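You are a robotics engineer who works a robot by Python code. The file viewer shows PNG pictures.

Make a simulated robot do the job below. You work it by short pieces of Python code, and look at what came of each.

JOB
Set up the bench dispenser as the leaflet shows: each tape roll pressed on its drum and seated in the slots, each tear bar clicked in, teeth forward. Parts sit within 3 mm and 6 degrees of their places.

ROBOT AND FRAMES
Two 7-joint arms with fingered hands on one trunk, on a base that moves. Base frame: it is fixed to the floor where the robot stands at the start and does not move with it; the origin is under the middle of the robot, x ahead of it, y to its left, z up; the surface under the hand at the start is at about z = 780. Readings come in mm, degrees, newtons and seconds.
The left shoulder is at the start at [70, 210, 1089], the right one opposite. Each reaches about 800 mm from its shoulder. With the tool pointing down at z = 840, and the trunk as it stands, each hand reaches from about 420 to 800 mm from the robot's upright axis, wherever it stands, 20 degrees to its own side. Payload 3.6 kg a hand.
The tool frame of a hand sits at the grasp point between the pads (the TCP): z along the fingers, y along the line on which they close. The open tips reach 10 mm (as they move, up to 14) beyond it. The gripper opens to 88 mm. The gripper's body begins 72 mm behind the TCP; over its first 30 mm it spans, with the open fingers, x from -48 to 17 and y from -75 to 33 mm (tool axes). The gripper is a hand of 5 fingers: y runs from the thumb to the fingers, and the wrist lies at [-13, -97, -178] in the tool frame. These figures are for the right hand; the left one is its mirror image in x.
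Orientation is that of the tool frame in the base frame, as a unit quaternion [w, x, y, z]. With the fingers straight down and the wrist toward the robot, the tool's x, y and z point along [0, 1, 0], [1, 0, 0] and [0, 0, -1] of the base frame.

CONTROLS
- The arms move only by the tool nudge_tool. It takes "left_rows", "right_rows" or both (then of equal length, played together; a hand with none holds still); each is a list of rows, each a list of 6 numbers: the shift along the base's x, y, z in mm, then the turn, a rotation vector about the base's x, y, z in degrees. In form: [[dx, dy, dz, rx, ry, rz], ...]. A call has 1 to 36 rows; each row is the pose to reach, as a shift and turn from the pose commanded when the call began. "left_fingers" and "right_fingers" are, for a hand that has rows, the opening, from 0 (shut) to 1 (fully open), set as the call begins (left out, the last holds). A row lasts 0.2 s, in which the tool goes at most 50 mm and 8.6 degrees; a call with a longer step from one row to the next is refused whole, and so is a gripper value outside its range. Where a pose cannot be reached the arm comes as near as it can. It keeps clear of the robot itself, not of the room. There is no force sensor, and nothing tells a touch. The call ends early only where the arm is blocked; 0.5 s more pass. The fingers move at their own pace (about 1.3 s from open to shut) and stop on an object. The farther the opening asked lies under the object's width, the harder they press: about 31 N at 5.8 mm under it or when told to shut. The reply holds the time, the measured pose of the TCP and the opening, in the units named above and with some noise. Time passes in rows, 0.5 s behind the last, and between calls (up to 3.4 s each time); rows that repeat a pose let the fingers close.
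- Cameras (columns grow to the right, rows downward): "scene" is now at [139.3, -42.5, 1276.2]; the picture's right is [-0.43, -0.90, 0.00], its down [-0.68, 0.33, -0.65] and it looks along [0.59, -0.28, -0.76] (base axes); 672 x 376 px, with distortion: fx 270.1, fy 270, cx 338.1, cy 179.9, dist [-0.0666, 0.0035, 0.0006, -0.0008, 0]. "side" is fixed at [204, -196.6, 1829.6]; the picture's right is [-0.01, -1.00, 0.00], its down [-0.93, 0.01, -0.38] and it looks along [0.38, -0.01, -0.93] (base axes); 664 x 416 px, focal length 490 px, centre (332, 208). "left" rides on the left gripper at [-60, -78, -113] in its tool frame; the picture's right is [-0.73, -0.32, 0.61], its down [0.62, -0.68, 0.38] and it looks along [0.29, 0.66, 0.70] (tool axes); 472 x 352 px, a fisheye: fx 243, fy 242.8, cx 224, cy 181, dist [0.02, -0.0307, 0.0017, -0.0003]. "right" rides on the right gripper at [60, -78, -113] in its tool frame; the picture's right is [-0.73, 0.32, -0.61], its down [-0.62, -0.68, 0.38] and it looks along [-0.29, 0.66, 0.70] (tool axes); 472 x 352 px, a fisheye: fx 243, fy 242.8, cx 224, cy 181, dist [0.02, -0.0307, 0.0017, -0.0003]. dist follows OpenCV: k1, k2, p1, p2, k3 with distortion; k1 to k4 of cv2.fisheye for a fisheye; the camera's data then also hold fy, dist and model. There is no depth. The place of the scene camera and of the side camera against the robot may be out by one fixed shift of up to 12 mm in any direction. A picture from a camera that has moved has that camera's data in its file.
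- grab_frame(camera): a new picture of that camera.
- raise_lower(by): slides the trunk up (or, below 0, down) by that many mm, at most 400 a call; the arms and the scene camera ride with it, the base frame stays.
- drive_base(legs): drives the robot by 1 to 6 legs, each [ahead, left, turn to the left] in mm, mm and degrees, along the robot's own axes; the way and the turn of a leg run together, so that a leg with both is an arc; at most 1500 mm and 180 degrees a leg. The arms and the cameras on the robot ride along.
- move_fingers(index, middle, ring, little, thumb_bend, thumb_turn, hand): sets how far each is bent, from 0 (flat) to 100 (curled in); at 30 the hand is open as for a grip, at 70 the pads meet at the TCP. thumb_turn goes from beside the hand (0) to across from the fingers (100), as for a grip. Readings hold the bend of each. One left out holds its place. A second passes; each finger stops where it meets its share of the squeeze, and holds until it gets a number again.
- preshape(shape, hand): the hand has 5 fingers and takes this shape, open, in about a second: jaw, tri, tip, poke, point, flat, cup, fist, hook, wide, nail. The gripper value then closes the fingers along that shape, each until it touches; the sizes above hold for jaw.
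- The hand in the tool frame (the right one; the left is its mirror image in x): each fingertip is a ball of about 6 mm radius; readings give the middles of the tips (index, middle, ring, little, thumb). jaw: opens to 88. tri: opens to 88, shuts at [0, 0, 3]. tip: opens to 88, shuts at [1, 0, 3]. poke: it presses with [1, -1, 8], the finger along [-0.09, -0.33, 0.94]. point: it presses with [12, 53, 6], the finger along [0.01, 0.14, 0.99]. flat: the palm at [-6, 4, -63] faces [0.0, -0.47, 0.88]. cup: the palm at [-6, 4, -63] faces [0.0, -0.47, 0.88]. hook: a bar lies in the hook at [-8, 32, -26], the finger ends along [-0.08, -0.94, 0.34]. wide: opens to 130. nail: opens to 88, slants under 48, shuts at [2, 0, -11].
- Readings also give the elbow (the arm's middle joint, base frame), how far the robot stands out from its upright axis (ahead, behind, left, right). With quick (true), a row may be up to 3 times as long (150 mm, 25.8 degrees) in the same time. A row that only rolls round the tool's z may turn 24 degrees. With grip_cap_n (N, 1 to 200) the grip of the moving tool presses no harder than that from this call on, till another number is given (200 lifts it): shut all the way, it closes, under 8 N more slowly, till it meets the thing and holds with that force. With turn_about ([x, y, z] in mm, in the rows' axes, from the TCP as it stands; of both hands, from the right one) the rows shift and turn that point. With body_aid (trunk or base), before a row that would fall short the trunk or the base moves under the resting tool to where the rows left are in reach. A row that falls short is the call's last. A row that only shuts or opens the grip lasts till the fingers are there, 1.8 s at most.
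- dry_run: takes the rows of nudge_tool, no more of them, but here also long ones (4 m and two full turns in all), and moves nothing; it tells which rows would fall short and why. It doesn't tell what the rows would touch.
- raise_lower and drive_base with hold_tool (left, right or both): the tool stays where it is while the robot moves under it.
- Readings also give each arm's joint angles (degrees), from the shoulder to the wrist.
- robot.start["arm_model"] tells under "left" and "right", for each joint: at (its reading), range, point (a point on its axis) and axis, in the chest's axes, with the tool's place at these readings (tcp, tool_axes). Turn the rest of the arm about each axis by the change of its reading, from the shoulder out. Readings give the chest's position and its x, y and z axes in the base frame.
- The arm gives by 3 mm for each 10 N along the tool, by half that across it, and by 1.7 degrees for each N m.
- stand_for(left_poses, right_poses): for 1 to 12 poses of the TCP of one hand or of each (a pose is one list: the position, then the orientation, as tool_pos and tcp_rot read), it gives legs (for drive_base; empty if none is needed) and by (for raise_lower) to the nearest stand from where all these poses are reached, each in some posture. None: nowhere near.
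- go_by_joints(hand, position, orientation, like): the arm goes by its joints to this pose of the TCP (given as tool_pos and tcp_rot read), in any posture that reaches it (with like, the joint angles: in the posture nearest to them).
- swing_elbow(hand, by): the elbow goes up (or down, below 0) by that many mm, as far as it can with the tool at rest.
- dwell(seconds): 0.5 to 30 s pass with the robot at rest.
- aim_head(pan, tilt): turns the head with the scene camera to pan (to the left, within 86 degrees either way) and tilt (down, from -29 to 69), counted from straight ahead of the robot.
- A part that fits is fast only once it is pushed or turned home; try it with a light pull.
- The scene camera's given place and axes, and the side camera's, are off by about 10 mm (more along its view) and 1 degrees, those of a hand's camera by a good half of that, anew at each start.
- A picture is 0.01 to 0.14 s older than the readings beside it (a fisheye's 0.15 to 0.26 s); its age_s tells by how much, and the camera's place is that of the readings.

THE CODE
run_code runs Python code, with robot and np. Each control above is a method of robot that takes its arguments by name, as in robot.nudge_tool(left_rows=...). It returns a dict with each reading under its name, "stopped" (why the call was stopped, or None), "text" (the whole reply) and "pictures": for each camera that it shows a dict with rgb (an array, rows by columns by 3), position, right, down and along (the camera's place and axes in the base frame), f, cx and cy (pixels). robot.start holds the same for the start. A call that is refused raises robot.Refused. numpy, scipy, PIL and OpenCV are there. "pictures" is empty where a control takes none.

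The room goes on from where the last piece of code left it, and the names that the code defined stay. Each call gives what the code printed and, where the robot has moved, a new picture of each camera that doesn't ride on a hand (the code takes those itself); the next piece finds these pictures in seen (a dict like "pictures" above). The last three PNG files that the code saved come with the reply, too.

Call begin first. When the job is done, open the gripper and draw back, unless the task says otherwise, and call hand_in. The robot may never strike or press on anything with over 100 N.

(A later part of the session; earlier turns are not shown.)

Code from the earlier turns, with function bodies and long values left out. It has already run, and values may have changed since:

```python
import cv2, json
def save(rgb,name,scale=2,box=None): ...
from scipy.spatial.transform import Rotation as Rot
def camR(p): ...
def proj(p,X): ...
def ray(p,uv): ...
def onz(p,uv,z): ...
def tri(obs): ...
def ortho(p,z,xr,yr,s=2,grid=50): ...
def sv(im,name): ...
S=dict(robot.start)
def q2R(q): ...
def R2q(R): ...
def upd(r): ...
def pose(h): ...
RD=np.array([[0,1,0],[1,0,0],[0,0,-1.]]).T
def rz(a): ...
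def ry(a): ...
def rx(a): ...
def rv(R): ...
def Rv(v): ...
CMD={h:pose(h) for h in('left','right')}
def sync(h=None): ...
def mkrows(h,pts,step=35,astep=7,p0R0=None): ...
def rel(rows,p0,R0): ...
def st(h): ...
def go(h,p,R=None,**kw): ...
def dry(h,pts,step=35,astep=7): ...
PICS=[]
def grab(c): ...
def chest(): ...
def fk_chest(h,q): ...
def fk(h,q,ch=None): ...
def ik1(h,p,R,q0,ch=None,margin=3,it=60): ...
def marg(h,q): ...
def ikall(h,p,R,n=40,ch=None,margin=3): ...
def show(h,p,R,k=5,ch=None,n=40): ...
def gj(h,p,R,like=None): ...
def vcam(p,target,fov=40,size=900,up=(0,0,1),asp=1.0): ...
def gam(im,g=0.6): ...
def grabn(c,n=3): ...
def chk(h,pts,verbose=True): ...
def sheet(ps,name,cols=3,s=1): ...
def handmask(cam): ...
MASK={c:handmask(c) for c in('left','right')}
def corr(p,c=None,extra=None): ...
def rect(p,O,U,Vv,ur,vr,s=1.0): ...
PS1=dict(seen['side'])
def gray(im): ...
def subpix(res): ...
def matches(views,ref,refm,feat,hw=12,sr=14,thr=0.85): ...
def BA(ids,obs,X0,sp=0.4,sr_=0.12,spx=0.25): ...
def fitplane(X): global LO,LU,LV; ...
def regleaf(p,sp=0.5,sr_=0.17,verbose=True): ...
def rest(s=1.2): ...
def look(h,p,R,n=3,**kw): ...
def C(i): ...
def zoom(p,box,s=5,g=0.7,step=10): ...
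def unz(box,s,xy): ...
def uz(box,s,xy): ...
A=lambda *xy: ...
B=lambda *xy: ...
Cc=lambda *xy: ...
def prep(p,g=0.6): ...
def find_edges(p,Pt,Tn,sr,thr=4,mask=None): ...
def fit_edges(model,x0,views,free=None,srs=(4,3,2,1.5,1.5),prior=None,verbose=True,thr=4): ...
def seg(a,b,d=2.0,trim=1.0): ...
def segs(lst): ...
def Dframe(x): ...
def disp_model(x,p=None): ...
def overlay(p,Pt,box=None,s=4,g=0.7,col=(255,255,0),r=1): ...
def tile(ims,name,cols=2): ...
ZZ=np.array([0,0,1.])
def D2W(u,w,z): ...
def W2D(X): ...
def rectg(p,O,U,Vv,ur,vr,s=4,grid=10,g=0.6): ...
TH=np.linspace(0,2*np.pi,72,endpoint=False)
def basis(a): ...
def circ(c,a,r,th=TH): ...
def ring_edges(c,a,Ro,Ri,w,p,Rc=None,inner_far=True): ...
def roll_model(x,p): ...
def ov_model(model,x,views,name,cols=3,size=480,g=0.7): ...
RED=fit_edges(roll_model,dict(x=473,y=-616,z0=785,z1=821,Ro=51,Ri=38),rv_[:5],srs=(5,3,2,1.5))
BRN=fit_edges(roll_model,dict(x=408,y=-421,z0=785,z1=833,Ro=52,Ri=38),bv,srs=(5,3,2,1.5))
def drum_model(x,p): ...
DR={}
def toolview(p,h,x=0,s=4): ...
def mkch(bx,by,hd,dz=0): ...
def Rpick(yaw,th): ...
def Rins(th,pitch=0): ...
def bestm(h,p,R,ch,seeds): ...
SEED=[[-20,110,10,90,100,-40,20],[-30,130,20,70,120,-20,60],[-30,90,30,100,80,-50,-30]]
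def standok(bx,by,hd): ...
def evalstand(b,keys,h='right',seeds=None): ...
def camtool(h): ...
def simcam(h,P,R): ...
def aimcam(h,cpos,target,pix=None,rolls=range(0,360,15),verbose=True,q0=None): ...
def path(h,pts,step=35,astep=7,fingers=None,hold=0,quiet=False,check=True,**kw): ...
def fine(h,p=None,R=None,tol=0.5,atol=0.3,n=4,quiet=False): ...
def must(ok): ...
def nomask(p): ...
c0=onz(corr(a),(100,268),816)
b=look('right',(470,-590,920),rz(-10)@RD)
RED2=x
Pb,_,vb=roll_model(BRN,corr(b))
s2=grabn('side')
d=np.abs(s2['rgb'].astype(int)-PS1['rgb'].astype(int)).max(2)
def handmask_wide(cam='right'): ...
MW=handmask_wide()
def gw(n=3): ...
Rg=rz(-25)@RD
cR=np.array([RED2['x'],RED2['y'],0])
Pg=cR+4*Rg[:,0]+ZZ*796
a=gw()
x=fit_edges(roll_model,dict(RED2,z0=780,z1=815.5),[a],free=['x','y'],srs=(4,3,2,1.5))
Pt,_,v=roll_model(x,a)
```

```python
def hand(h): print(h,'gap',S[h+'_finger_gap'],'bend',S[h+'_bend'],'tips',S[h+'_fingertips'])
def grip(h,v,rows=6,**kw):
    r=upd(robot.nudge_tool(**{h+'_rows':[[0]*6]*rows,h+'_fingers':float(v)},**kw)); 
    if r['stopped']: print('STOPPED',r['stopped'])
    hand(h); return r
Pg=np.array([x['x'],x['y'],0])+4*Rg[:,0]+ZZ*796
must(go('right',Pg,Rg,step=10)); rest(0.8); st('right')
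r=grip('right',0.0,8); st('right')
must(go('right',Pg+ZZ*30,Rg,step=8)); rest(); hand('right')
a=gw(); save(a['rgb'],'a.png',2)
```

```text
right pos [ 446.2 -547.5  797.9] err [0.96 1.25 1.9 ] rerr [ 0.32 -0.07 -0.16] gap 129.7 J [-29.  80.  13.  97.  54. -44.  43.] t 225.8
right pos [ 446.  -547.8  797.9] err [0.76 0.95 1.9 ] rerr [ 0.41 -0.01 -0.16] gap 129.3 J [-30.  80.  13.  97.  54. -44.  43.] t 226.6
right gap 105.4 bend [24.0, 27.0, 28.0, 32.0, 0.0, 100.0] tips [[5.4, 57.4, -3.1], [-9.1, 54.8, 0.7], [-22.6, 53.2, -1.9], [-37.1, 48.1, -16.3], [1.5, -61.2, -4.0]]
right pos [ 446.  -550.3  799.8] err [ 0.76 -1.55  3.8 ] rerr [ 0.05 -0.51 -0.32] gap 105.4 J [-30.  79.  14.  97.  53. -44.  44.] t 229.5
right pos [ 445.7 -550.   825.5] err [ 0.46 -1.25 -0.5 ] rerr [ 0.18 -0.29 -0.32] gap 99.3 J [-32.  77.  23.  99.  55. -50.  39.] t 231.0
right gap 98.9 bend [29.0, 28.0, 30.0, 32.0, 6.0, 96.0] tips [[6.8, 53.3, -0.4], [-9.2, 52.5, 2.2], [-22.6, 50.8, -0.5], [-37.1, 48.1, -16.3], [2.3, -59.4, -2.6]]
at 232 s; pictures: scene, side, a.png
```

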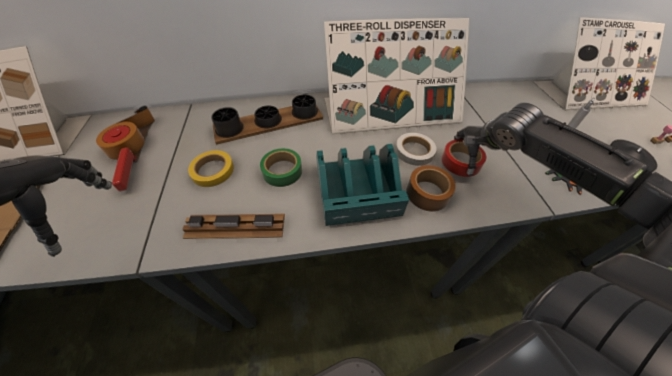

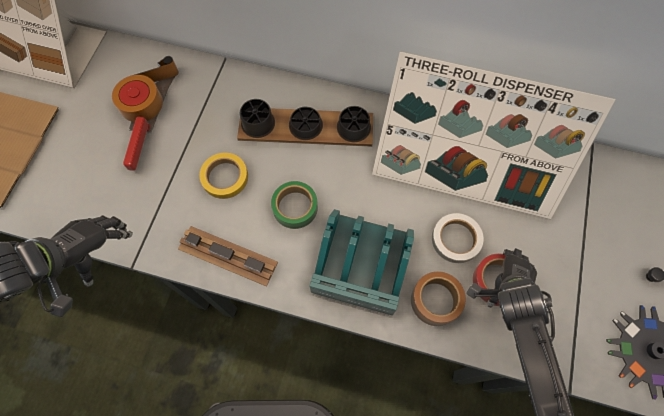

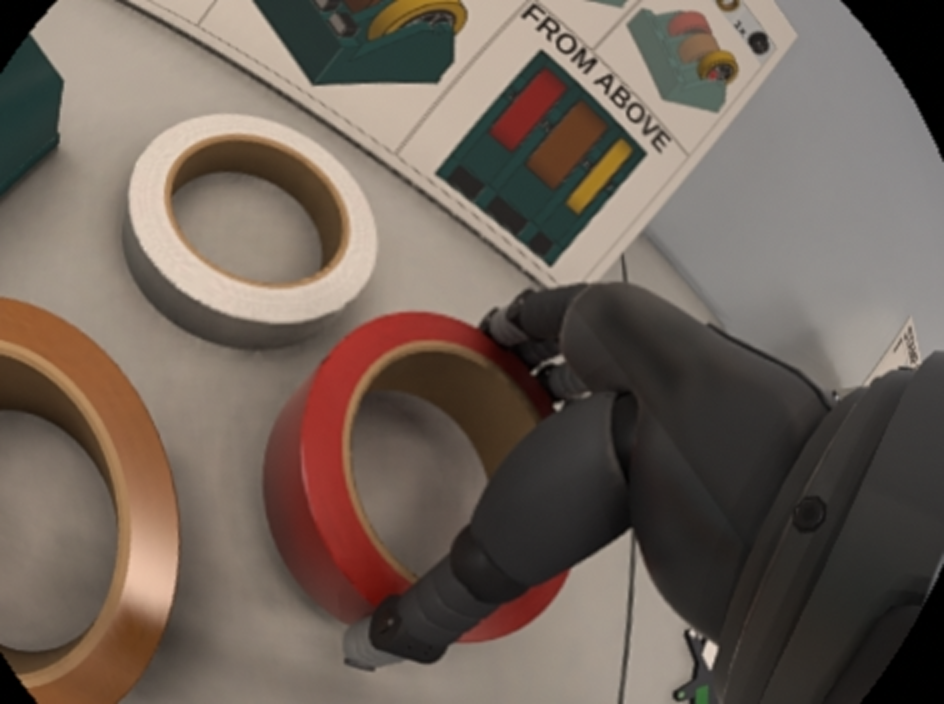

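```python
def axis_of(x): return Rv([x['ax'],x['ay'],x.get('az',0)])@np.array(x.get('a0',(0,0,-1.)))
def held_model(x,p):
    P,R=p.get('holder',p.get('tool')); c=P+R@np.array([x['x'],x['y'],x['z']]); a=R@axis_of(x)
    return ring_edges(c,a,x['Ro'],x['Ri'],x['w'],p)
def fitheld(x0,views,free=('x','y','z','ax','ay'),srs=(8,5,3,2,1.5),**kw):
    return fit_edges(held_model,x0,views,free=list(free),srs=srs,**kw)
def bestfit(model,inits,views,free,srs=(8,5,3,2,1.5)):
    out=[]
    for x0 in inits:
        x=fit_edges(model,x0,views,free=list(free),srs=srs,verbose=False); s=0
        for p in views:
            Pt,Tn,v=model(x,p); E,n,ok=find_edges(p,Pt,Tn,1.5); ok&=v; d=((proj(p,Pt)-E)*n).sum(1)[ok]; s+=np.exp(-d**2/0.8).sum()
        out.append((s,x))
    out.sort(key=lambda o:-o[0]); 
    for s,x in out[:2]: print(round(s,1),{k:round(x[k],2) for k in free})
    return out[0][1]
H0=dict(x=-4,y=-3,z=5,ax=0,ay=0,Ro=52.05,Ri=38.2,w=35.5)
HR=bestfit(held_model,[dict(H0,z=z,ax=ax,ay=ay) for z in(3,10) for ax in(-8,0,8) for ay in(-8,8)],[a],('x','y','z','ax','ay'))
Pt,_,v=held_model(HR,a); sv(overlay(a,Pt[v],(110,130,320,352),4),'a.png')
```

```text
79.0 {'x': -3.42, 'y': -2.44, 'z': 3.11, 'ax': -0.74, 'ay': -2.3}
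79.0 {'x': -3.42, 'y': -2.44, 'z': 3.11, 'ax': -0.74, 'ay': -2.3}
at 232 s; pictures: a.png
```

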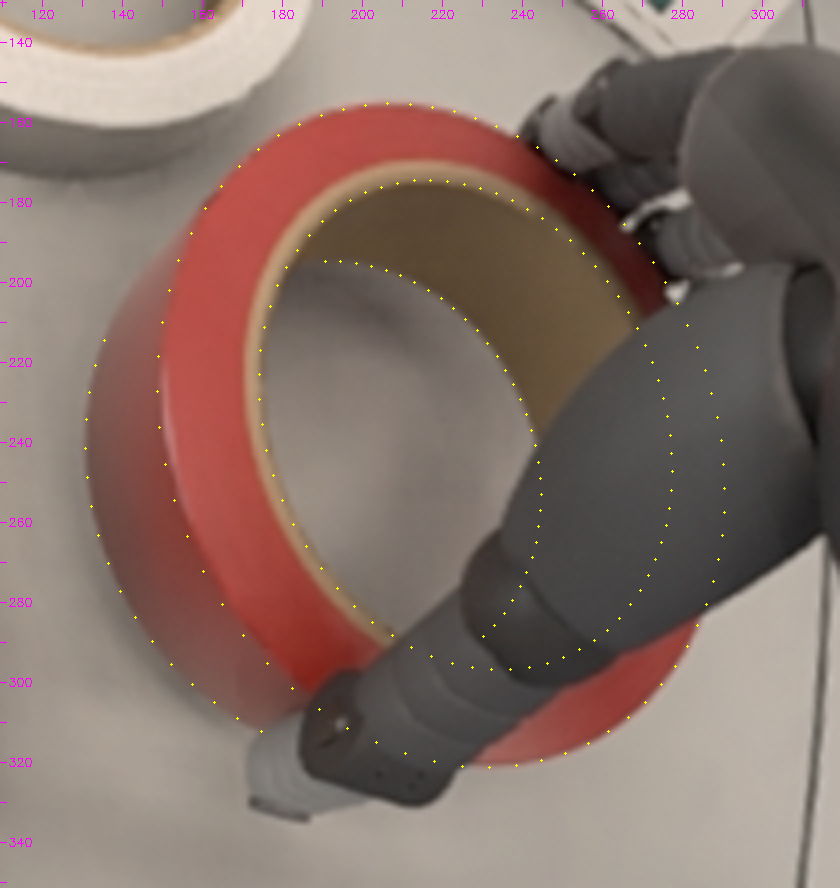

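```python
must(go('right',Pg+ZZ*170,Rg,step=25)); must(go('right',(470,-370,990),rz(-10)@RD)); hand('right')
Y=(-15,0,15,30,45)
keys=[('dR',(835,-257,815),[(y,rz(y)@RD) for y in Y]),('tR',(835,-257,820),[(y,Rpick(y,47)) for y in Y]),('tRup',(835,-257,900),[(y,Rpick(y,47)) for y in Y])]
for b_ in [(180,20,30,0),(180,20,30,-60),(170,20,20,-60),(190,70,15,-60),(190,70,15,-120),(150,-30,30,-60)]:
    ch=mkch(*b_); print(b_,np.round(standok(*b_[:3])))
    for k,p,Rs in keys: print('   ',k,[(y,round(bestm('right',p,R,ch,SEED)[0])) for y,R in Rs])
```

```text
right pos [ 444.9 -549.7  966. ] err [-0.34 -0.95  0.  ] rerr [ 0.18 -0.29 -0.32] gap 97.5 J [-28.  78.  43. 103.  64. -74.  30.] t 234.0
right pos [ 471.3 -369.5  990.9] err [1.3 0.5 0.9] rerr [ 0.46 -0.37 -0.14] gap 97.4 J [-31.  97.  39. 122.  71. -68.  51.] t 236.6
right gap 97.4 bend [29.0, 28.0, 31.0, 32.0, 10.0, 96.0] tips [[5.3, 54.6, -1.1], [-9.2, 52.5, 2.2], [-23.8, 49.9, -0.3], [-37.1, 48.1, -16.3], [2.3, -59.4, -2.6]]
(180, 20, 30, 0) [236. 113.]
    dR [(-15, 37), (0, 44), (15, 49), (30, 46), (45, 30)]
    tR [(-15, 8), (0, 14), (15, 22), (30, 27), (45, 32)]
    tRup [(-15, 11), (0, 15), (15, 20), (30, 26), (45, 27)]
(180, 20, 30, -60) [236. 113.]
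    dR [(-15, 37), (0, 38), (15, 40), (30, 45), (45, 22)]
    tR [(-15, 11), (0, 15), (15, 22), (30, 27), (45, 27)]
    tRup [(-15, 8), (0, 14), (15, 21), (30, 25), (45, 25)]
(170, 20, 20, -60) [246. 120.]
    dR [(-15, 26), (0, 27), (15, 30), (30, 26), (45, 20)]
    tR [(-15, 2), (0, 8), (15, 17), (30, 24), (45, 32)]
    tRup [(-15, 3), (0, 9), (15, 18), (30, 28), (45, 32)]
(190, 70, 15, -60) [241.  82.]
    dR [(-15, 24), (0, 27), (15, 26), (30, 23), (45, 15)]
    tR [(-15, 2), (0, 8), (15, 18), (30, 24), (45, 30)]
    tRup [(-15, 2), (0, 12), (15, 21), (30, 32), (45, 34)]
(190, 70, 15, -120) [241.  82.]
    dR [(-15, 32), (0, 34), (15, 34), (30, 31), (45, 19)]
    tR [(-15, 2), (0, 13), (15, 22), (30, 33), (45, 34)]
    tRup [(-15, 3), (0, 9), (15, 20), (30, 30), (45, 30)]
(150, -30, 30, -60) [250. 164.]
    dR [(-15, 34), (0, 39), (15, 45), (30, 46), (45, 37)]
    tR [(-15, 4), (0, 13), (15, 17), (30, 27), (45, 31)]
    tRup [(-15, 4), (0, 10), (15, 18), (30, 28), (45, 29)]
at 237 s; pictures: scene, side
```

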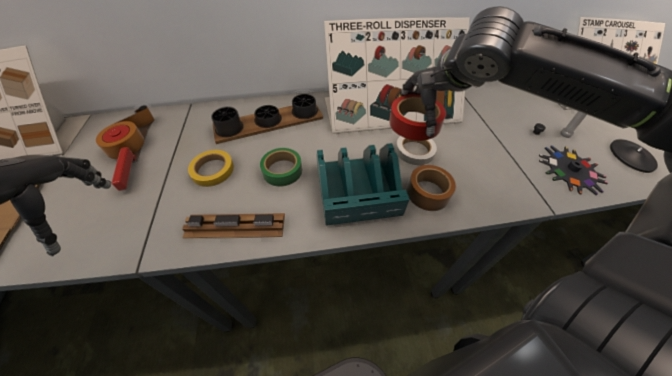

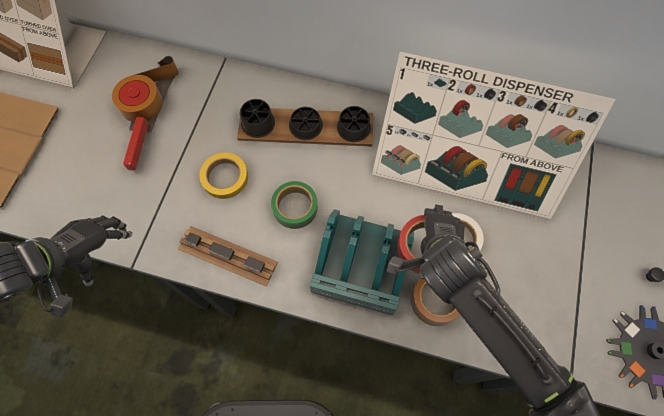

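```python
def base(): return np.array(S['robot x, y, heading'],float)
def drive_to(bx,by,hd,turn_first=True):
    b=base(); dth=hd-b[2]; d=np.array([bx-b[0],by-b[1]])
    if turn_first: v=rz(-hd)[:2,:2]@d; legs=[[0,0,dth],[v[0],v[1],0]]
    else: v=rz(-b[2])[:2,:2]@d; legs=[[v[0],v[1],0],[0,0,dth]]
    legs=[[float(x) for x in l] for l in legs if np.abs(l).max()>0.6]
    r=upd(robot.drive_base(legs=legs)); print('stopped',r['stopped'],base(),[l for l in r['text'].split('\n') if not any(l.startswith(k) for k in ('time','left_','right_','trunk travel','robot x','chest','head'))]); rest(); sync(); return r
r=drive_to(180,20,30); st('right'); st('left'); hand('right'); print(S['chest position'])
upd(robot.aim_head(pan=-45,tilt=45))
```

```text
stopped None [177.9  29.3  30.5] ['stands out: [535.0, 267.0, 547.0, 582.0]']
right pos [773.6 -56.9 991.6] err [0. 0. 0.] rerr [0. 0. 0.] gap 94.7 J [-31.  97.  39. 121.  71. -67.  51.] t 241.6
left pos [ 466.7  404.4 1031.2] err [0. 0. 0.] rerr [0. 0. 0.] gap 87.5 J [ 138.   64. -124.  130.   90.  -55.   36.] t 241.6
right gap 94.7 bend [31.0, 29.0, 32.0, 32.0, 6.0, 96.0] tips [[5.2, 52.2, -1.0], [-9.2, 51.5, 3.5], [-22.8, 48.0, 0.5], [-37.1, 48.1, -16.3], [0.1, -61.0, -3.8]]
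[180.8, 25.0, 1112.4]
at 243 s; pictures: scene, side
```

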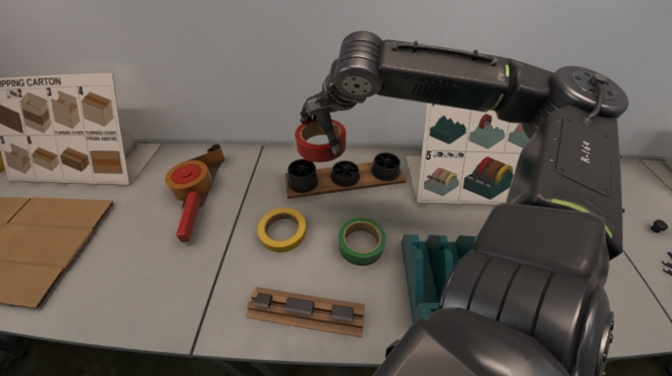

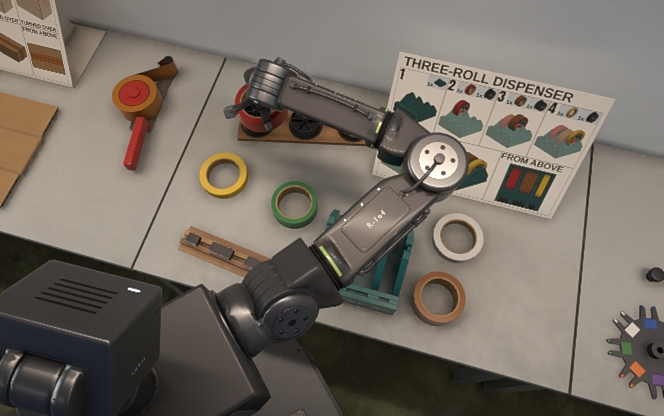

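```python
def handmask_held():
    m=np.ones((352,472),np.uint8); u,v=np.meshgrid(np.arange(472),np.arange(352)); m[np.hypot(u-224,v-181)>255]=0; m[:3]=0;m[-3:]=0;m[:,:3]=0;m[:,-3:]=0
    poly=np.array([(232,160),(255,138),(310,136),(360,155),(420,188),(472,168),(472,352),(350,352),(335,325),(312,266),(275,292),(240,312),(222,336),(172,342),(165,312),(186,292),(205,288),(222,262),(240,232),(262,208),(272,200),(255,185)],np.int32)
    cv2.fillPoly(m,[poly],0); return m
MH=handmask_held()
def gh(n=3):
    p=grabn('right',n); p['mask']=MH; return corr(p)
a=gh(); HR=fitheld(HR,[a])
Pt,_,v=held_model(HR,a); sv(overlay(a,Pt[v],(110,130,320,352),4),'a.png')
must(go('right',(775,-160,930),rz(-12)@RD)); rest(); hand('right')
a=gh(); HR=fitheld(HR,[a]); regleaf(a['raw'],sp=5,sr_=1)
Pt,_,v=held_model(HR,a); P2,_,v2=drum_model(DR['red'],a); P3,_,v3=drum_model(DR['yellow'],a); sv(overlay(a,np.vstack([Pt[v],P2[v2],P3[v3]]),(0,0,472,352),2),'b.png')
```

```text
{'x': -3.12, 'y': -4.16, 'z': 5.24, 'ax': -0.18, 'ay': -2.58} n [108] med 0.324
right pos [ 773.3 -160.7  929.4] err [-1.7 -0.7 -0.6] rerr [-0.   -0.    0.48] gap 94.7 J [-48.  82.  51. 124.  52. -82.  72.] t 244.4
right gap 94.7 bend [31.0, 29.0, 32.0, 32.0, 6.0, 96.0] tips [[5.2, 52.2, -1.0], [-9.2, 51.5, 3.5], [-22.8, 48.0, 0.5], [-37.1, 48.1, -16.3], [0.1, -61.0, -3.8]]
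{'x': -3.75, 'y': -3.17, 'z': 6.0, 'ax': 0.25, 'ay': -2.72} n [105] med 0.255
83 7 [-1.14 -0.83  0.77  0.04  0.15 -0.01] pre [-0.34 -0.84] rms 0.05131382383768746
at 246 s; pictures: scene, side, a.png, b.png
```

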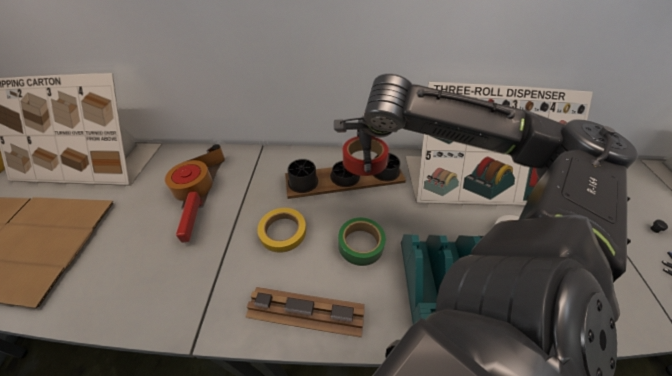

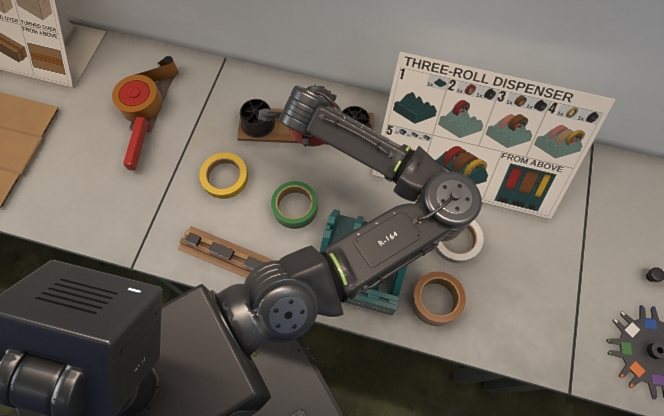

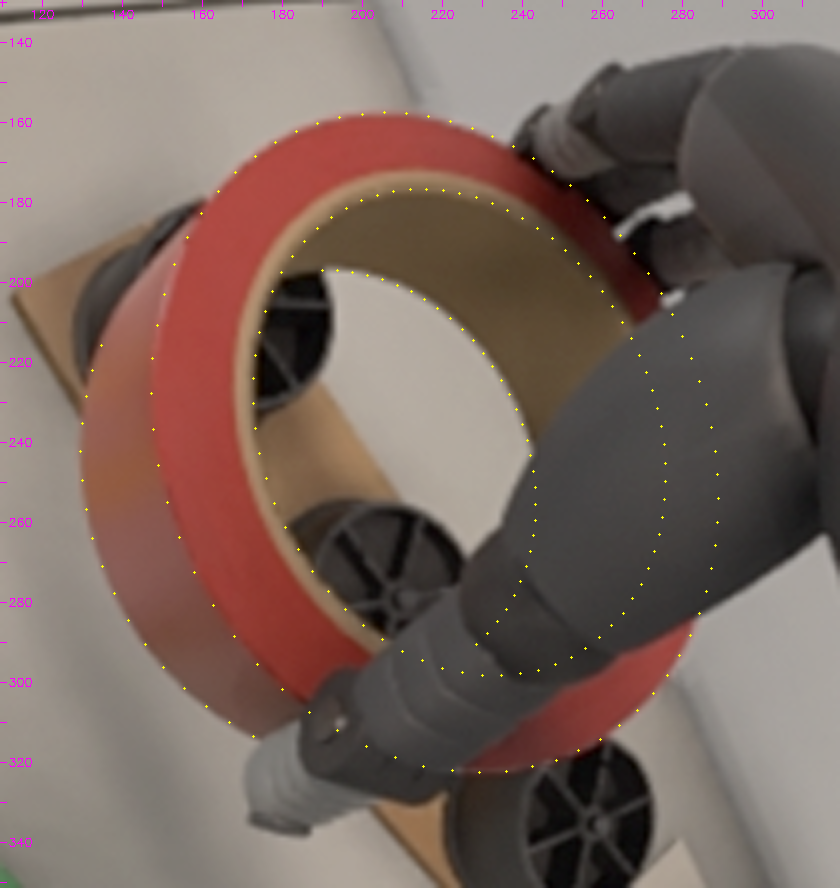

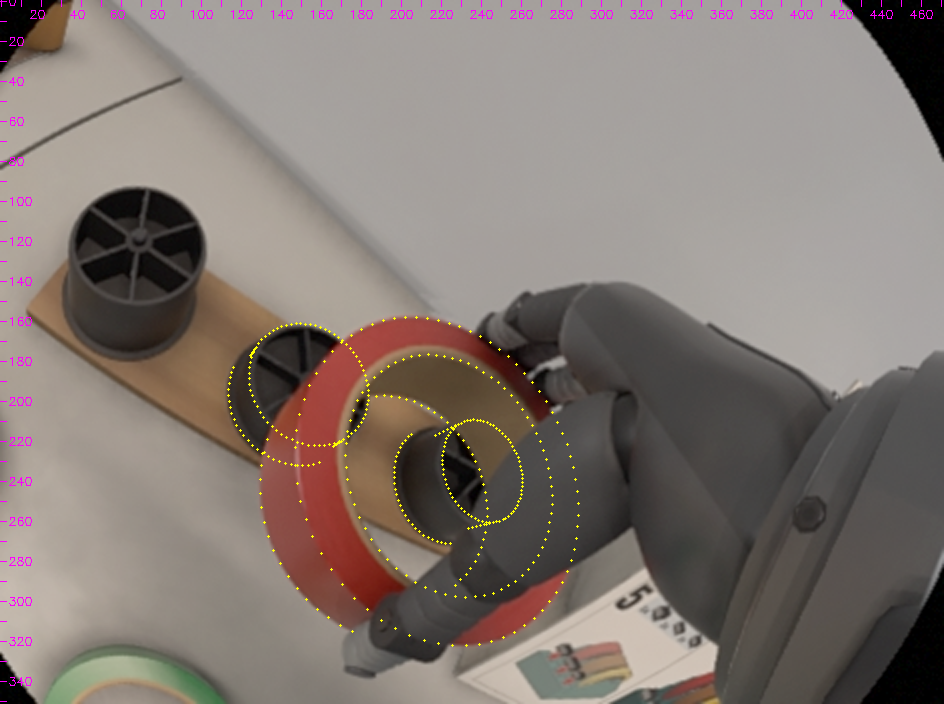

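```python
def elbow(h,by):
    r=upd(robot.swing_elbow(hand=h,by=by)); print(r['stopped'],S[h+'_elbow']); st(h)
print(S['right_elbow']); elbow('right',90)
def tool_for(H,cW,aW,Rhint):
    """tool pose that puts held centre at cW and its axis along aW, nearest to Rhint"""
    a=Rhint@axis_of(H); v=np.cross(a,aW); ang=np.degrees(np.arctan2(np.linalg.norm(v),a@aW))
    R=(Rv(v/np.linalg.norm(v)*ang) if ang>1e-6 else np.eye(3))@Rhint
    return np.array(cW,float)-R@np.array([H['x'],H['y'],H['z']]),R
def held_world(H,h='right'):
    P,R=pose(h); return P+R@np.array([H['x'],H['y'],H['z']]),R@axis_of(H)
def drum_model(x,p):
    cp=p['position']; c=np.array([x['x'],x['y'],0])
    P1,T1,N1=circ(c+ZZ*x['z1'],ZZ,x['R']); P2,T2,N2=circ(c+ZZ*x['z0'],ZZ,x['Rf'])
    d=cp-P2; v2=(d*N2).sum(1)/np.linalg.norm(d,axis=1)>0.05
    h=cp-c; h[2]=0; L=np.linalg.norm(h); a0=np.arctan2(h[1],h[0]); da=np.arccos(min(1,x['Rb']/L))
    Ls=[]
    for s in(-1,1):
        q=c+x['Rb']*np.array([np.cos(a0+s*da),np.sin(a0+s*da),0]); Ls.append((q+ZZ*(x['z0']+10),q+ZZ*(x['z1']-5),6))
    P3,T3=segs(Ls)
    return np.vstack([P1,P2,P3]),np.vstack([T1,T2,T3]),np.r_[np.ones(72,bool),v2,np.ones(len(P3),bool)]
for k in DR: DR[k].update(Rb=37.5,R=33.5)
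xb=fit_edges(drum_model,DR['brown'],[a],free=['x','y'],srs=(3,2,1.5),thr=3)
Rh=rz(-14)@RD
V=[]
for p in [(835,-290+60,915),(790,-285+30,905)]:
    pass
P,R=tool_for(HR,(835.5,-257.3,866),ZZ,Rh)
must(go('right',P+np.array([-25,25,30]),R,step=20)); must(go('right',P,R,step=10)); rest(); st('right'); hand('right')
a=gh(); HR=fitheld(HR,[a],srs=(3,2,1.5)); print(held_world(HR))
Pt,_,v=held_model(HR,a); P2,_,v2=drum_model(DR['red'],a); sv(overlay(a,np.vstack([Pt[v],P2[v2]]),(90,130,320,352),4,g=0.5),'a.png')
```

```text
[502.8, -385.8, 1088.1]
None [499.3, -387.3, 1092.7]
right pos [ 773.2 -160.9  927.8] err [-1.8 -0.9 -2.2] rerr [-0.06  0.25 -0.02] gap 94.6 J [-51.  83.  53. 124.  52. -82.  72.] t 246.4
{'x': 849.43, 'y': -21.87} n [108] med 0.239
right pos [ 813.6 -230.   900.1] err [-0.79 -0.3  -2.08] rerr [0.03 0.17 0.11] gap 94.5 J [-50.  76.  51. 112.  52. -71.  61.] t 248.0
right pos [ 839.5 -254.8  870.6] err [ 0.11 -0.1  -1.58] rerr [-0.06  0.1   0.1 ] gap 94.5 J [-48.  78.  44. 103.  52. -62.  57.] t 249.6
right pos [ 839.9 -254.6  870.2] err [ 0.51  0.1  -1.98] rerr [-0.06  0.1   0.1 ] gap 94.5 J [-48.  78.  44. 103.  52. -62.  58.] t 250.8
right gap 94.5 bend [31.0, 29.0, 32.0, 32.0, 8.0, 96.0] tips [[6.3, 52.2, -1.2], [-9.2, 51.5, 3.5], [-22.8, 48.0, 0.5], [-37.1, 48.1, -16.3], [0.5, -61.1, -3.3]]
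{'x': -4.2, 'y': -4.08, 'z': 4.14, 'ax': 0.26, 'ay': -3.13} n [104] med 0.331
(array([ 834.99, -257.51,  865.86]), array([0.  , 0.01, 1.  ]))
at 251 s; pictures: scene, side, a.png
```

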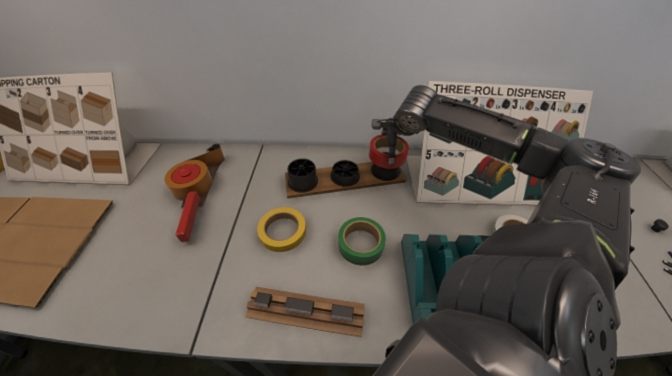

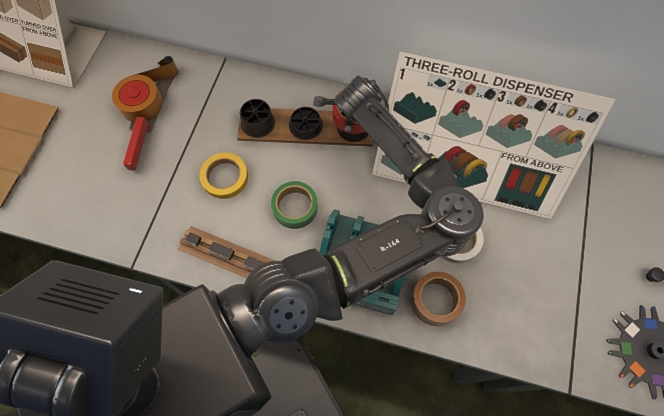

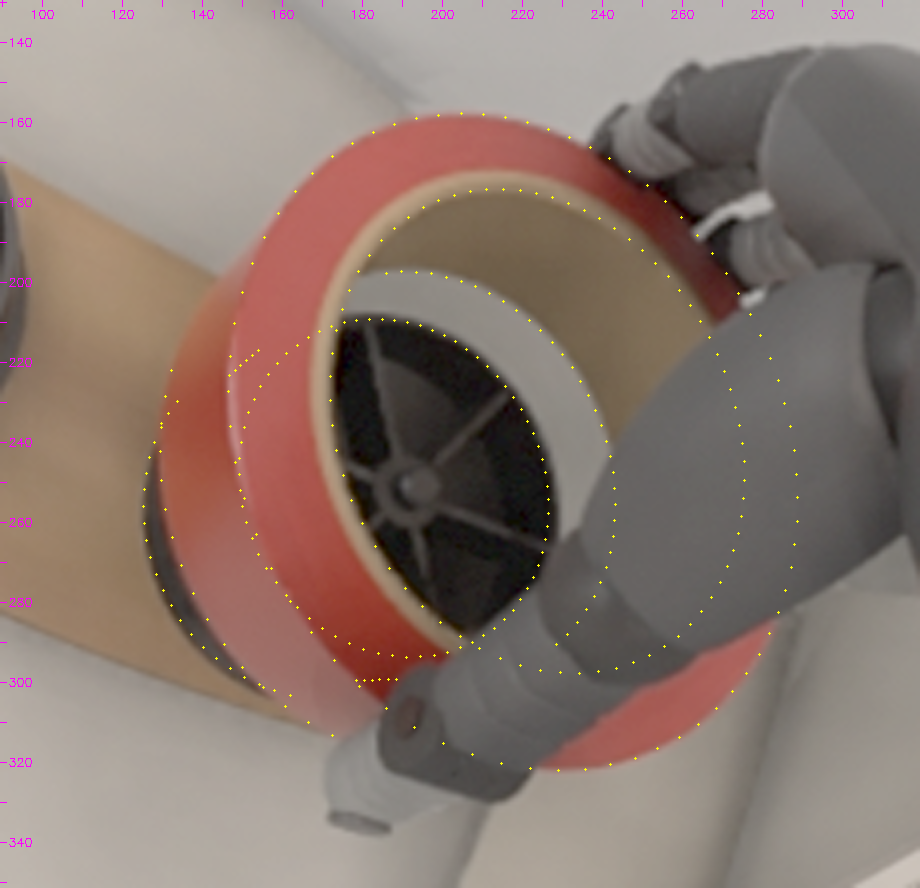

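```python
def roll_occl(H,p,Pt):
    """True where points are not hidden by the held roll"""
    P,R=p.get('holder',p['tool']); c=P+R@np.array([H['x'],H['y'],H['z']]); a=R@axis_of(H); s=np.linspace(0,1,120)[None,:,None]
    Q=Pt[:,None,:]+(p['position']-Pt)[:,None,:]*s-c; h=Q@a; r=np.linalg.norm(Q-h[...,None]*a,axis=2)
    return ~((np.abs(h)<H['w']/2+1)&(r>H['Ri']-1.5)&(r<H['Ro']+1.5)).any(1)
def drumtop_model(x,p):
    c=np.array([x['x'],x['y'],0]); th=TH[::4]
    P1,T1,_=circ(c+ZZ*x['z1'],ZZ,x['Rt']); P2,T2,_=circ(c+ZZ*x['z1'],ZZ,x['rh'],th); P3,T3,N3=circ(c+ZZ*x['z0'],ZZ,x['Rf'])
    d=p['position']-P3; v3=(d*N3).sum(1)/np.linalg.norm(d,axis=1)>0.05
    Pt=np.vstack([P1,P2,P3]); v=np.r_[np.ones(90,bool),v3]
    if x.get('H'): v&=roll_occl(x['H'],p,Pt)
    return Pt,np.vstack([T1,T2,T3]),v
x=fit_edges(drumtop_model,dict(DR['red'],z0=791.5,z1=831.5,Rt=35.5,rh=6.5,Rf=41,H=HR),[a],free=['x','y'],srs=(3,2,1.5),thr=3)
tgt=np.array([x['x'],x['y']])*0.7+0.3*np.array([835.5,-257.3]); print(tgt)
def movec(H,cW,aW=ZZ,step=4,h='right',**kw):
    c,a_=held_world(H,h); P,Rm=pose(h); P2,R2=tool_for(H,cW,aW,Rm)
    return go(h,CMD[h][0]+P2-P,R2@Rm.T@CMD[h][1],step=step,**kw)
must(movec(HR,(tgt[0],tgt[1],854))); rest(); print(held_world(HR))
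a=gh(); HR=fitheld(HR,[a],srs=(3,2,1.5)); print(held_world(HR))
x['H']=HR; x=fit_edges(drumtop_model,x,[a],free=['x','y'],srs=(3,2,1.5),thr=3)
Pt,_,v=held_model(HR,a); P2,_,v2=drumtop_model(x,a); sv(overlay(a,np.vstack([Pt[v],P2[v2]]),(90,130,320,352),4,g=0.5),'a.png')
```

```text
{'x': 834.55, 'y': -257.38} n [51] med 0.472
[ 834.84 -257.35]
right pos [ 840.1 -255.2  859.2] err [ 0.88 -0.61 -1.16] rerr [0.05 0.32 0.11] gap 94.5 J [-48.  78.  42. 102.  52. -60.  58.] t 251.8
(array([ 835.19, -258.16,  854.74]), array([ 0., -0.,  1.]))
{'x': -5.13, 'y': -4.36, 'z': 4.76, 'ax': 0.1, 'ay': -2.83} n [106] med 0.309
(array([ 834.7 , -258.96,  854.06]), array([-0.  , -0.01,  1.  ]))
{'x': 834.68, 'y': -257.58} n [40] med 0.34
at 253 s; pictures: scene, side, a.png
```

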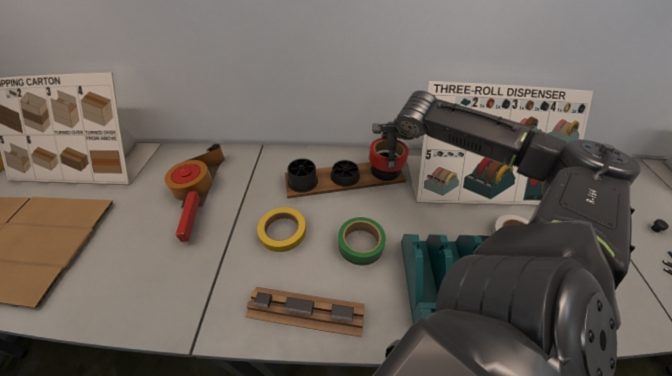

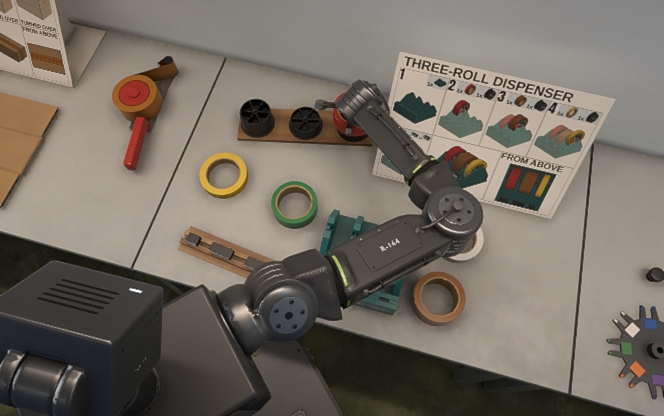

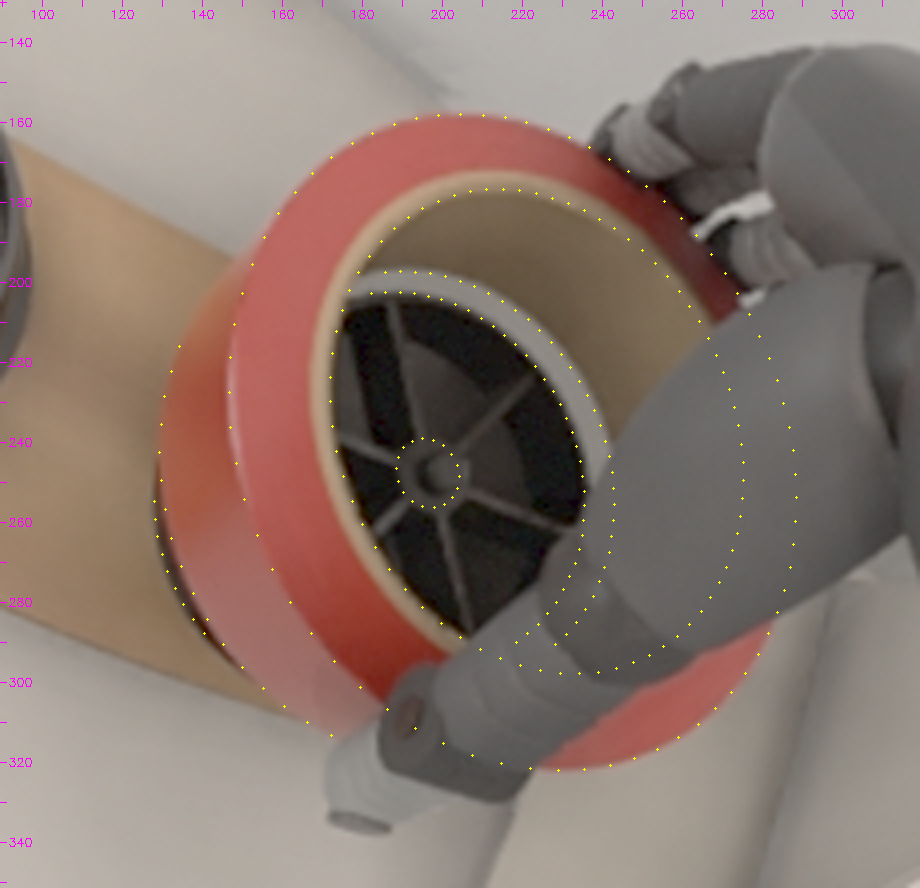

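```python
def rel_go(h,d,rot=(0,0,0),step=4,**kw): return go(h,CMD[h][0]+np.array(d,float),Rv(np.array(rot,float))@CMD[h][1],step=step,**kw)
ims=[]
for d in [(-0.3,1.0,-5),(0,0,-6),(0,0,-8)]:
    must(rel_go('right',d,step=2.5,quiet=True)); rest(1.0); st('right'); hand('right')
    a=gh(); H2=fitheld(HR,[a],srs=(4,3,2,1.5)); print(held_world(H2))
    Pt,_,v=held_model(H2,a); ims.append(overlay(a,Pt[v],(110,130,310,352),3,g=0.5))
    if abs(H2['z']-HR['z'])>3 or abs(H2['ay']-HR['ay'])>3 or abs(H2['ax']-HR['ax'])>3: print('moved in hand'); break
tile(ims,'a.png',3)
```

```text
right pos [ 838.1 -252.3  855.6] err [-0.82  1.29  0.24] rerr [0.05 0.32 0.11] gap 94.6 J [-48.  78.  42. 102.  51. -59.  59.] t 254.9
right gap 94.6 bend [31.0, 29.0, 32.0, 32.0, 9.0, 96.0] tips [[5.9, 52.1, -0.9], [-9.2, 51.5, 3.5], [-22.8, 48.0, 0.5], [-37.1, 48.1, -16.3], [2.8, -61.1, -3.2]]
{'x': -4.83, 'y': -2.87, 'z': 6.87, 'ax': 0.79, 'ay': -3.22} n [107] med 0.191
(array([ 834.25, -255.92,  848.48]), array([ 0.01, -0.  ,  1.  ]))
right pos [ 837.7 -253.2  846.8] err [-1.22  0.39 -2.56] rerr [0.12 0.23 0.11] gap 94.6 J [-49.  78.  40. 102.  50. -58.  60.] t 257.1
right gap 94.6 bend [31.0, 29.0, 32.0, 32.0, 9.0, 96.0] tips [[5.9, 52.1, -0.9], [-9.2, 51.5, 3.5], [-22.8, 48.0, 0.5], [-37.1, 48.1, -16.3], [2.8, -61.1, -3.2]]
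{'x': -3.75, 'y': -1.49, 'z': 4.99, 'ax': 0.5, 'ay': -3.02} n [97] med 0.162
(array([ 835.43, -256.2 ,  841.6 ]), array([ 0.01, -0.01,  1.  ]))
right pos [ 838.9 -255.1  839.4] err [-0.02 -1.51 -1.96] rerr [0.12 0.23 0.11] gap 94.6 J [-45.  78.  37. 102.  50. -58.  60.] t 259.2
right gap 94.6 bend [31.0, 29.0, 32.0, 32.0, 9.0, 96.0] tips [[5.9, 52.1, -0.9], [-9.2, 51.5, 3.5], [-22.8, 48.0, 0.5], [-37.1, 48.1, -16.3], [2.8, -61.1, -3.2]]
{'x': -3.86, 'y': -3.64, 'z': 3.64, 'ax': 0.65, 'ay': -2.68} n [97] med 0.205
(array([ 834.5 , -257.77,  835.54]), array([ 0.01, -0.01,  1.  ]))
at 259 s; pictures: scene, side, a.png
```

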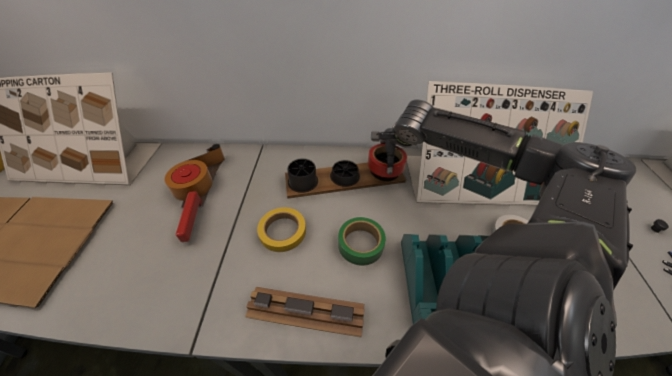

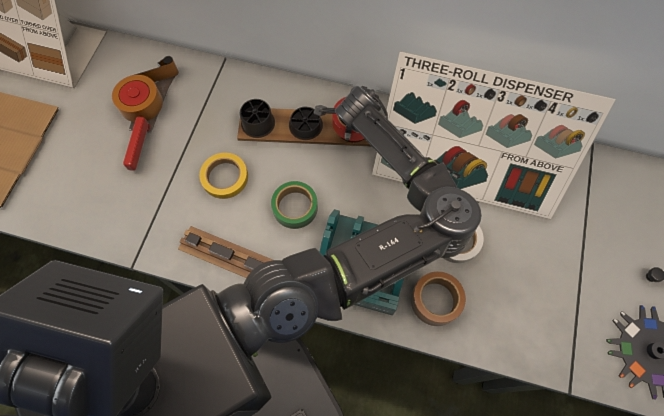

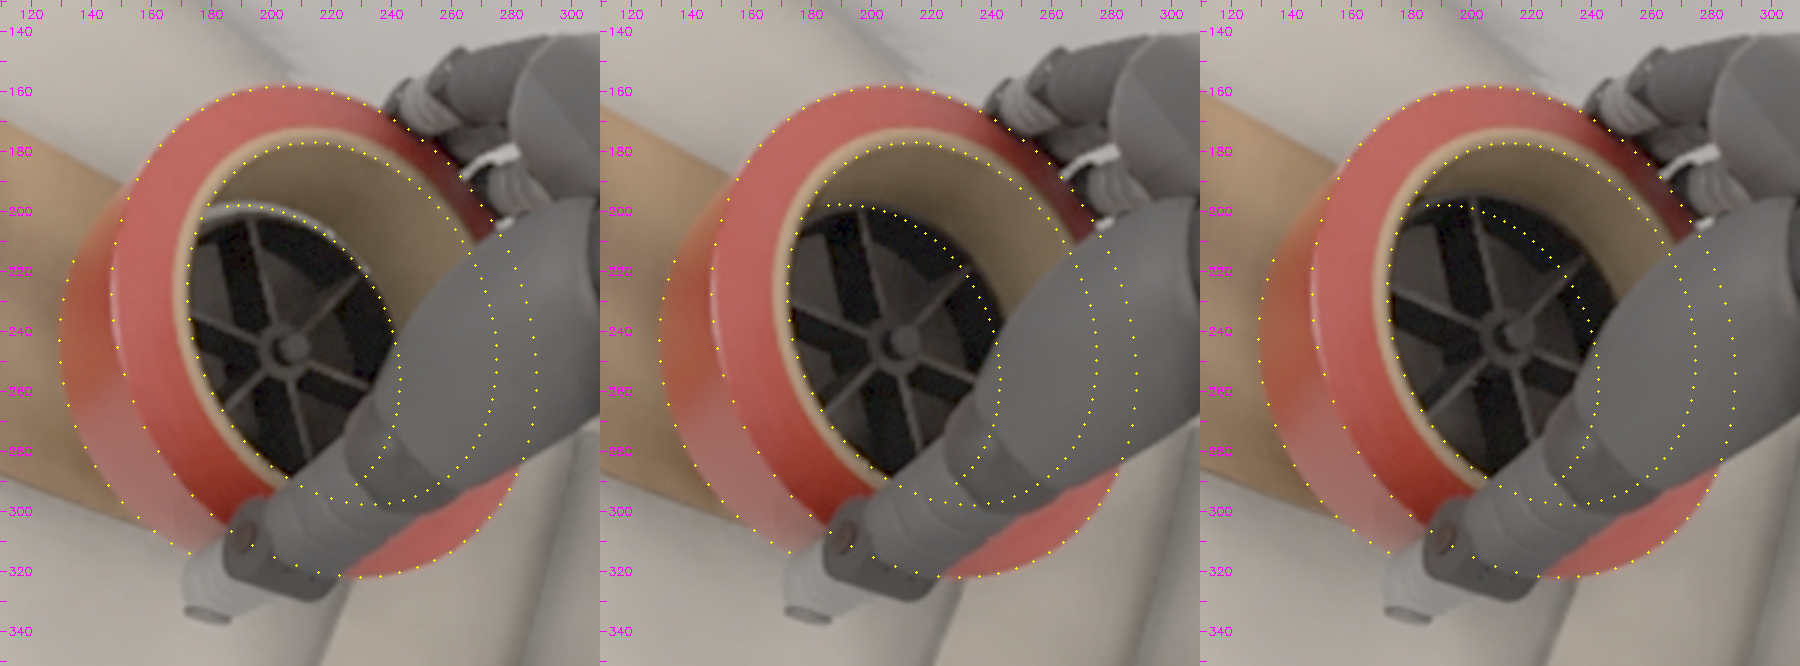

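```python
for h in('left','right'):
    ps=[p for p in PICS if p['cam']==h]
    ts=np.array([p['tool'][1].T@(p['position']-p['tool'][0]) for p in ps]); Rs=Rot.from_matrix([p['tool'][1].T@camR(p).T for p in ps]); Rm=Rs.mean()
    print(h,len(ps),ts.mean(0),ts.std(0),np.degrees((Rs*Rm.inv()).as_rotvec()).std(0))
    if h=='right': print(ts[-8:])
for i in range(3):
    r=robot.grab_frame(camera='right'); print(r['pictures']['right']['position'],r['pictures']['right']['along']*100)
    rest(0.5); print(S['right_tool_pos'],S['right_tcp_rot'],S['right_joint angles'])
```

```text
left 40 [ -60.2   -77.11 -113.43] [0.76 0.79 0.86] [0.07 0.08 0.11]
right 45 [  59.25  -77.92 -113.51] [0.89 0.95 0.83] [0.08 0.08 0.07]
[[  59.23  -78.16 -113.85]
 [  60.07  -78.78 -113.07]
 [  59.34  -77.59 -112.99]
 [  58.81  -78.72 -114.75]
 [  57.8   -79.22 -114.09]
 [  58.39  -77.64 -112.15]
 [  59.46  -76.04 -114.21]
 [  59.09  -78.29 -115.73]]
[ 775.3 -185.4  958.2] [ 57.98 -40.06 -70.95]
[838.9, -255.1, 839.4] [-0.017, 0.787, 0.616, 0.023] [-45.3, 77.6, 36.6, 101.5, 49.6, -57.8, 60.1]
[ 775.3 -185.4  958.3] [ 57.98 -40.06 -70.95]
[838.9, -255.1, 839.4] [-0.017, 0.787, 0.616, 0.023] [-45.3, 77.6, 36.6, 101.5, 49.6, -57.8, 60.1]
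[ 775.3 -185.4  958.3] [ 57.98 -40.06 -70.95]
[838.9, -255.1, 839.4] [-0.017, 0.787, 0.616, 0.023] [-45.3, 77.6, 36.6, 101.5, 49.6, -57.8, 60.1]
at 261 s; pictures: scene, side
```

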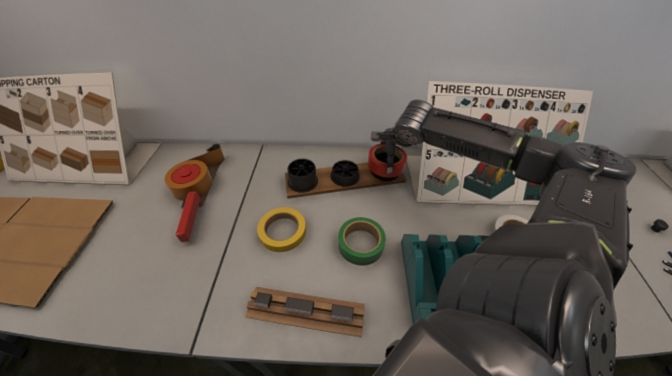

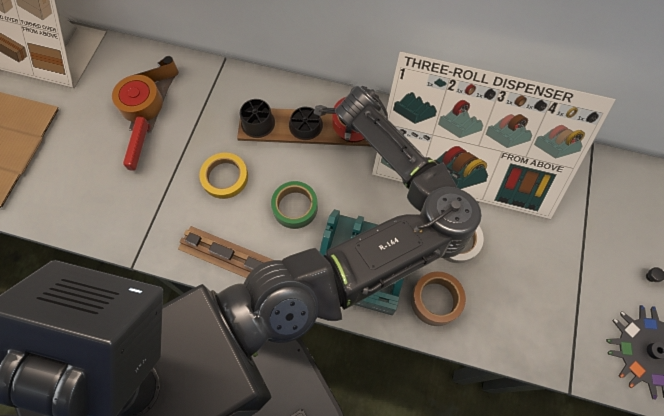

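```python
NOM={}
for h in('left','right'):
    ps=[p for p in PICS if p['cam']==h]
    NOM[h]=(np.mean([p['tool'][1].T@(p['position']-p['tool'][0]) for p in ps],0),Rot.from_matrix([p['tool'][1].T@camR(p).T for p in ps]).mean().as_matrix())
def tool_of(p,h):
    t,Rc=NOM[h]; R=camR(p).T@Rc.T; return np.array(p['position'])-R@t,R
for p in PICS:
    if p['cam'] in NOM: p['tool']=tool_of(p,p['cam'])
def pose(h): return tool_of(robot.grab_frame(camera=h)['pictures'][h],h)
def grabn(c,n=3):
    ps=[robot.grab_frame(camera=c)['pictures'][c] for i in range(n)]
    p=dict(ps[-1]); p['rgb']=np.clip(np.mean([q['rgb'].astype(float) for q in ps],0)+0.5,0,255).astype(np.uint8)
    p['cam']=c; p['base']=list(S['robot x, y, heading'])
    if c in('left','right'): p['tool']=tool_of(p,c); p['q']=list(S[c+'_joint angles'])
    p['id']=len(PICS); PICS.append(p); return p
CT={h:camtool(h) for h in('left','right')}
def held_model(x,p):
    P,R=p.get('holder',p.get('tool')); c=P+R@np.array([x['x'],x['y'],x['z']]); a=R@axis_of(x)
    return ring_edges(c,a,x['Ro'],x['Ri'],x['w'],p,inner_far=not x.get('drum',False))
a=gh(); HR=fitheld(dict(HR,drum=True),[a],srs=(3,2,1.5)); print(held_world(HR)); st('right')
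ims=[]
for d in [(0,0,-10),(0,0,-8),(0,0,-5),(0,0,-4)]:
    must(rel_go('right',d,step=2.5,quiet=True)); rest(1.0); st('right'); hand('right')
    a=gh(); H2=fitheld(HR,[a],srs=(4,3,2,1.5)); print(held_world(H2))
    Pt,_,v=held_model(H2,a); ims.append(overlay(a,Pt[v],(110,130,310,352),2,g=0.5))
    if abs(H2['z']-HR['z'])>3 or abs(H2['ay']-HR['ay'])>3 or abs(H2['ax']-HR['ax'])>3: print('moved in hand'); break
tile(ims,'a.png',4)
```

```text
{'x': -3.69, 'y': -3.45, 'z': 5.99, 'ax': 0.74, 'ay': -2.7} n [93] med 0.186
(array([ 834.49, -257.77,  835.64]), array([ 0.01, -0.01,  1.  ]))
right pos [ 838.63 -255.34  841.84] err [-0.29 -1.76  0.48] rerr [0.07 0.18 0.15] gap 94.6 J [-45.  78.  37. 102.  50. -58.  60.] t 260.7
right pos [ 839.33 -253.92  830.58] err [ 0.41 -0.34 -0.78] rerr [0.06 0.24 0.1 ] gap 94.6 J [-45.  78.  34. 101.  49. -56.  62.] t 262.8
right gap 94.6 bend [31.0, 29.0, 32.0, 32.0, 9.0, 96.0] tips [[5.9, 52.1, -0.9], [-9.2, 51.5, 3.5], [-22.8, 48.0, 0.5], [-37.1, 48.1, -16.3], [2.8, -61.1, -3.2]]
{'x': -3.77, 'y': -3.42, 'z': 6.12, 'ax': 0.69, 'ay': -2.85} n [94] med 0.22
(array([ 835.19, -256.42,  824.25]), array([ 0.01, -0.01,  1.  ]))
right pos [ 838.45 -254.37  821.77] err [-0.47 -0.79 -1.58] rerr [-0.    0.13  0.26] gap 94.5 J [-45.  79.  33. 100.  48. -54.  63.] t 265.0
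right gap 94.5 bend [31.0, 29.0, 32.0, 32.0, 9.0, 96.0] tips [[4.7, 52.3, 0.6], [-9.2, 51.5, 3.5], [-22.8, 48.0, 0.5], [-37.1, 48.1, -16.3], [2.8, -61.1, -3.2]]
{'x': -3.79, 'y': -3.45, 'z': 6.25, 'ax': 0.62, 'ay': -2.91} n [96] med 0.231
(array([ 834.3 , -256.9 ,  815.31]), array([ 0.01, -0.01,  1.  ]))
right pos [ 838.79 -253.66  818.65] err [-0.13 -0.07  0.29] rerr [0.04 0.02 0.1 ] gap 94.2 J [-45.  79.  32. 100.  48. -54.  64.] t 266.7
right gap 94.2 bend [31.0, 29.0, 32.0, 32.0, 9.0, 96.0] tips [[5.6, 51.6, -0.2], [-9.2, 51.5, 3.5], [-22.8, 48.0, 0.5], [-37.1, 48.1, -16.3], [1.3, -61.5, -2.3]]
{'x': -3.95, 'y': -3.46, 'z': 5.81, 'ax': 0.34, 'ay': -3.55} n [93] med 0.135
(array([ 834.59, -256.34,  812.61]), array([0., 0., 1.]))
right pos [ 838.18 -253.68  818.23] err [-0.74 -0.09  3.87] rerr [-0.1   0.02  0.17] gap 94.7 J [-45.  79.  31. 100.  48. -53.  64.] t 268.4
right gap 94.7 bend [31.0, 29.0, 32.0, 32.0, 9.0, 96.0] tips [[4.9, 52.4, -0.4], [-9.2, 51.5, 3.5], [-22.6, 49.2, 0.7], [-37.1, 48.1, -16.3], [1.3, -61.5, -2.3]]
{'x': -4.03, 'y': -3.36, 'z': 5.44, 'ax': 0.41, 'ay': -3.53} n [91] med 0.17
(array([ 834.05, -256.51,  812.56]), array([0.  , 0.01, 1.  ]))
at 268 s; pictures: scene, side, a.png
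```

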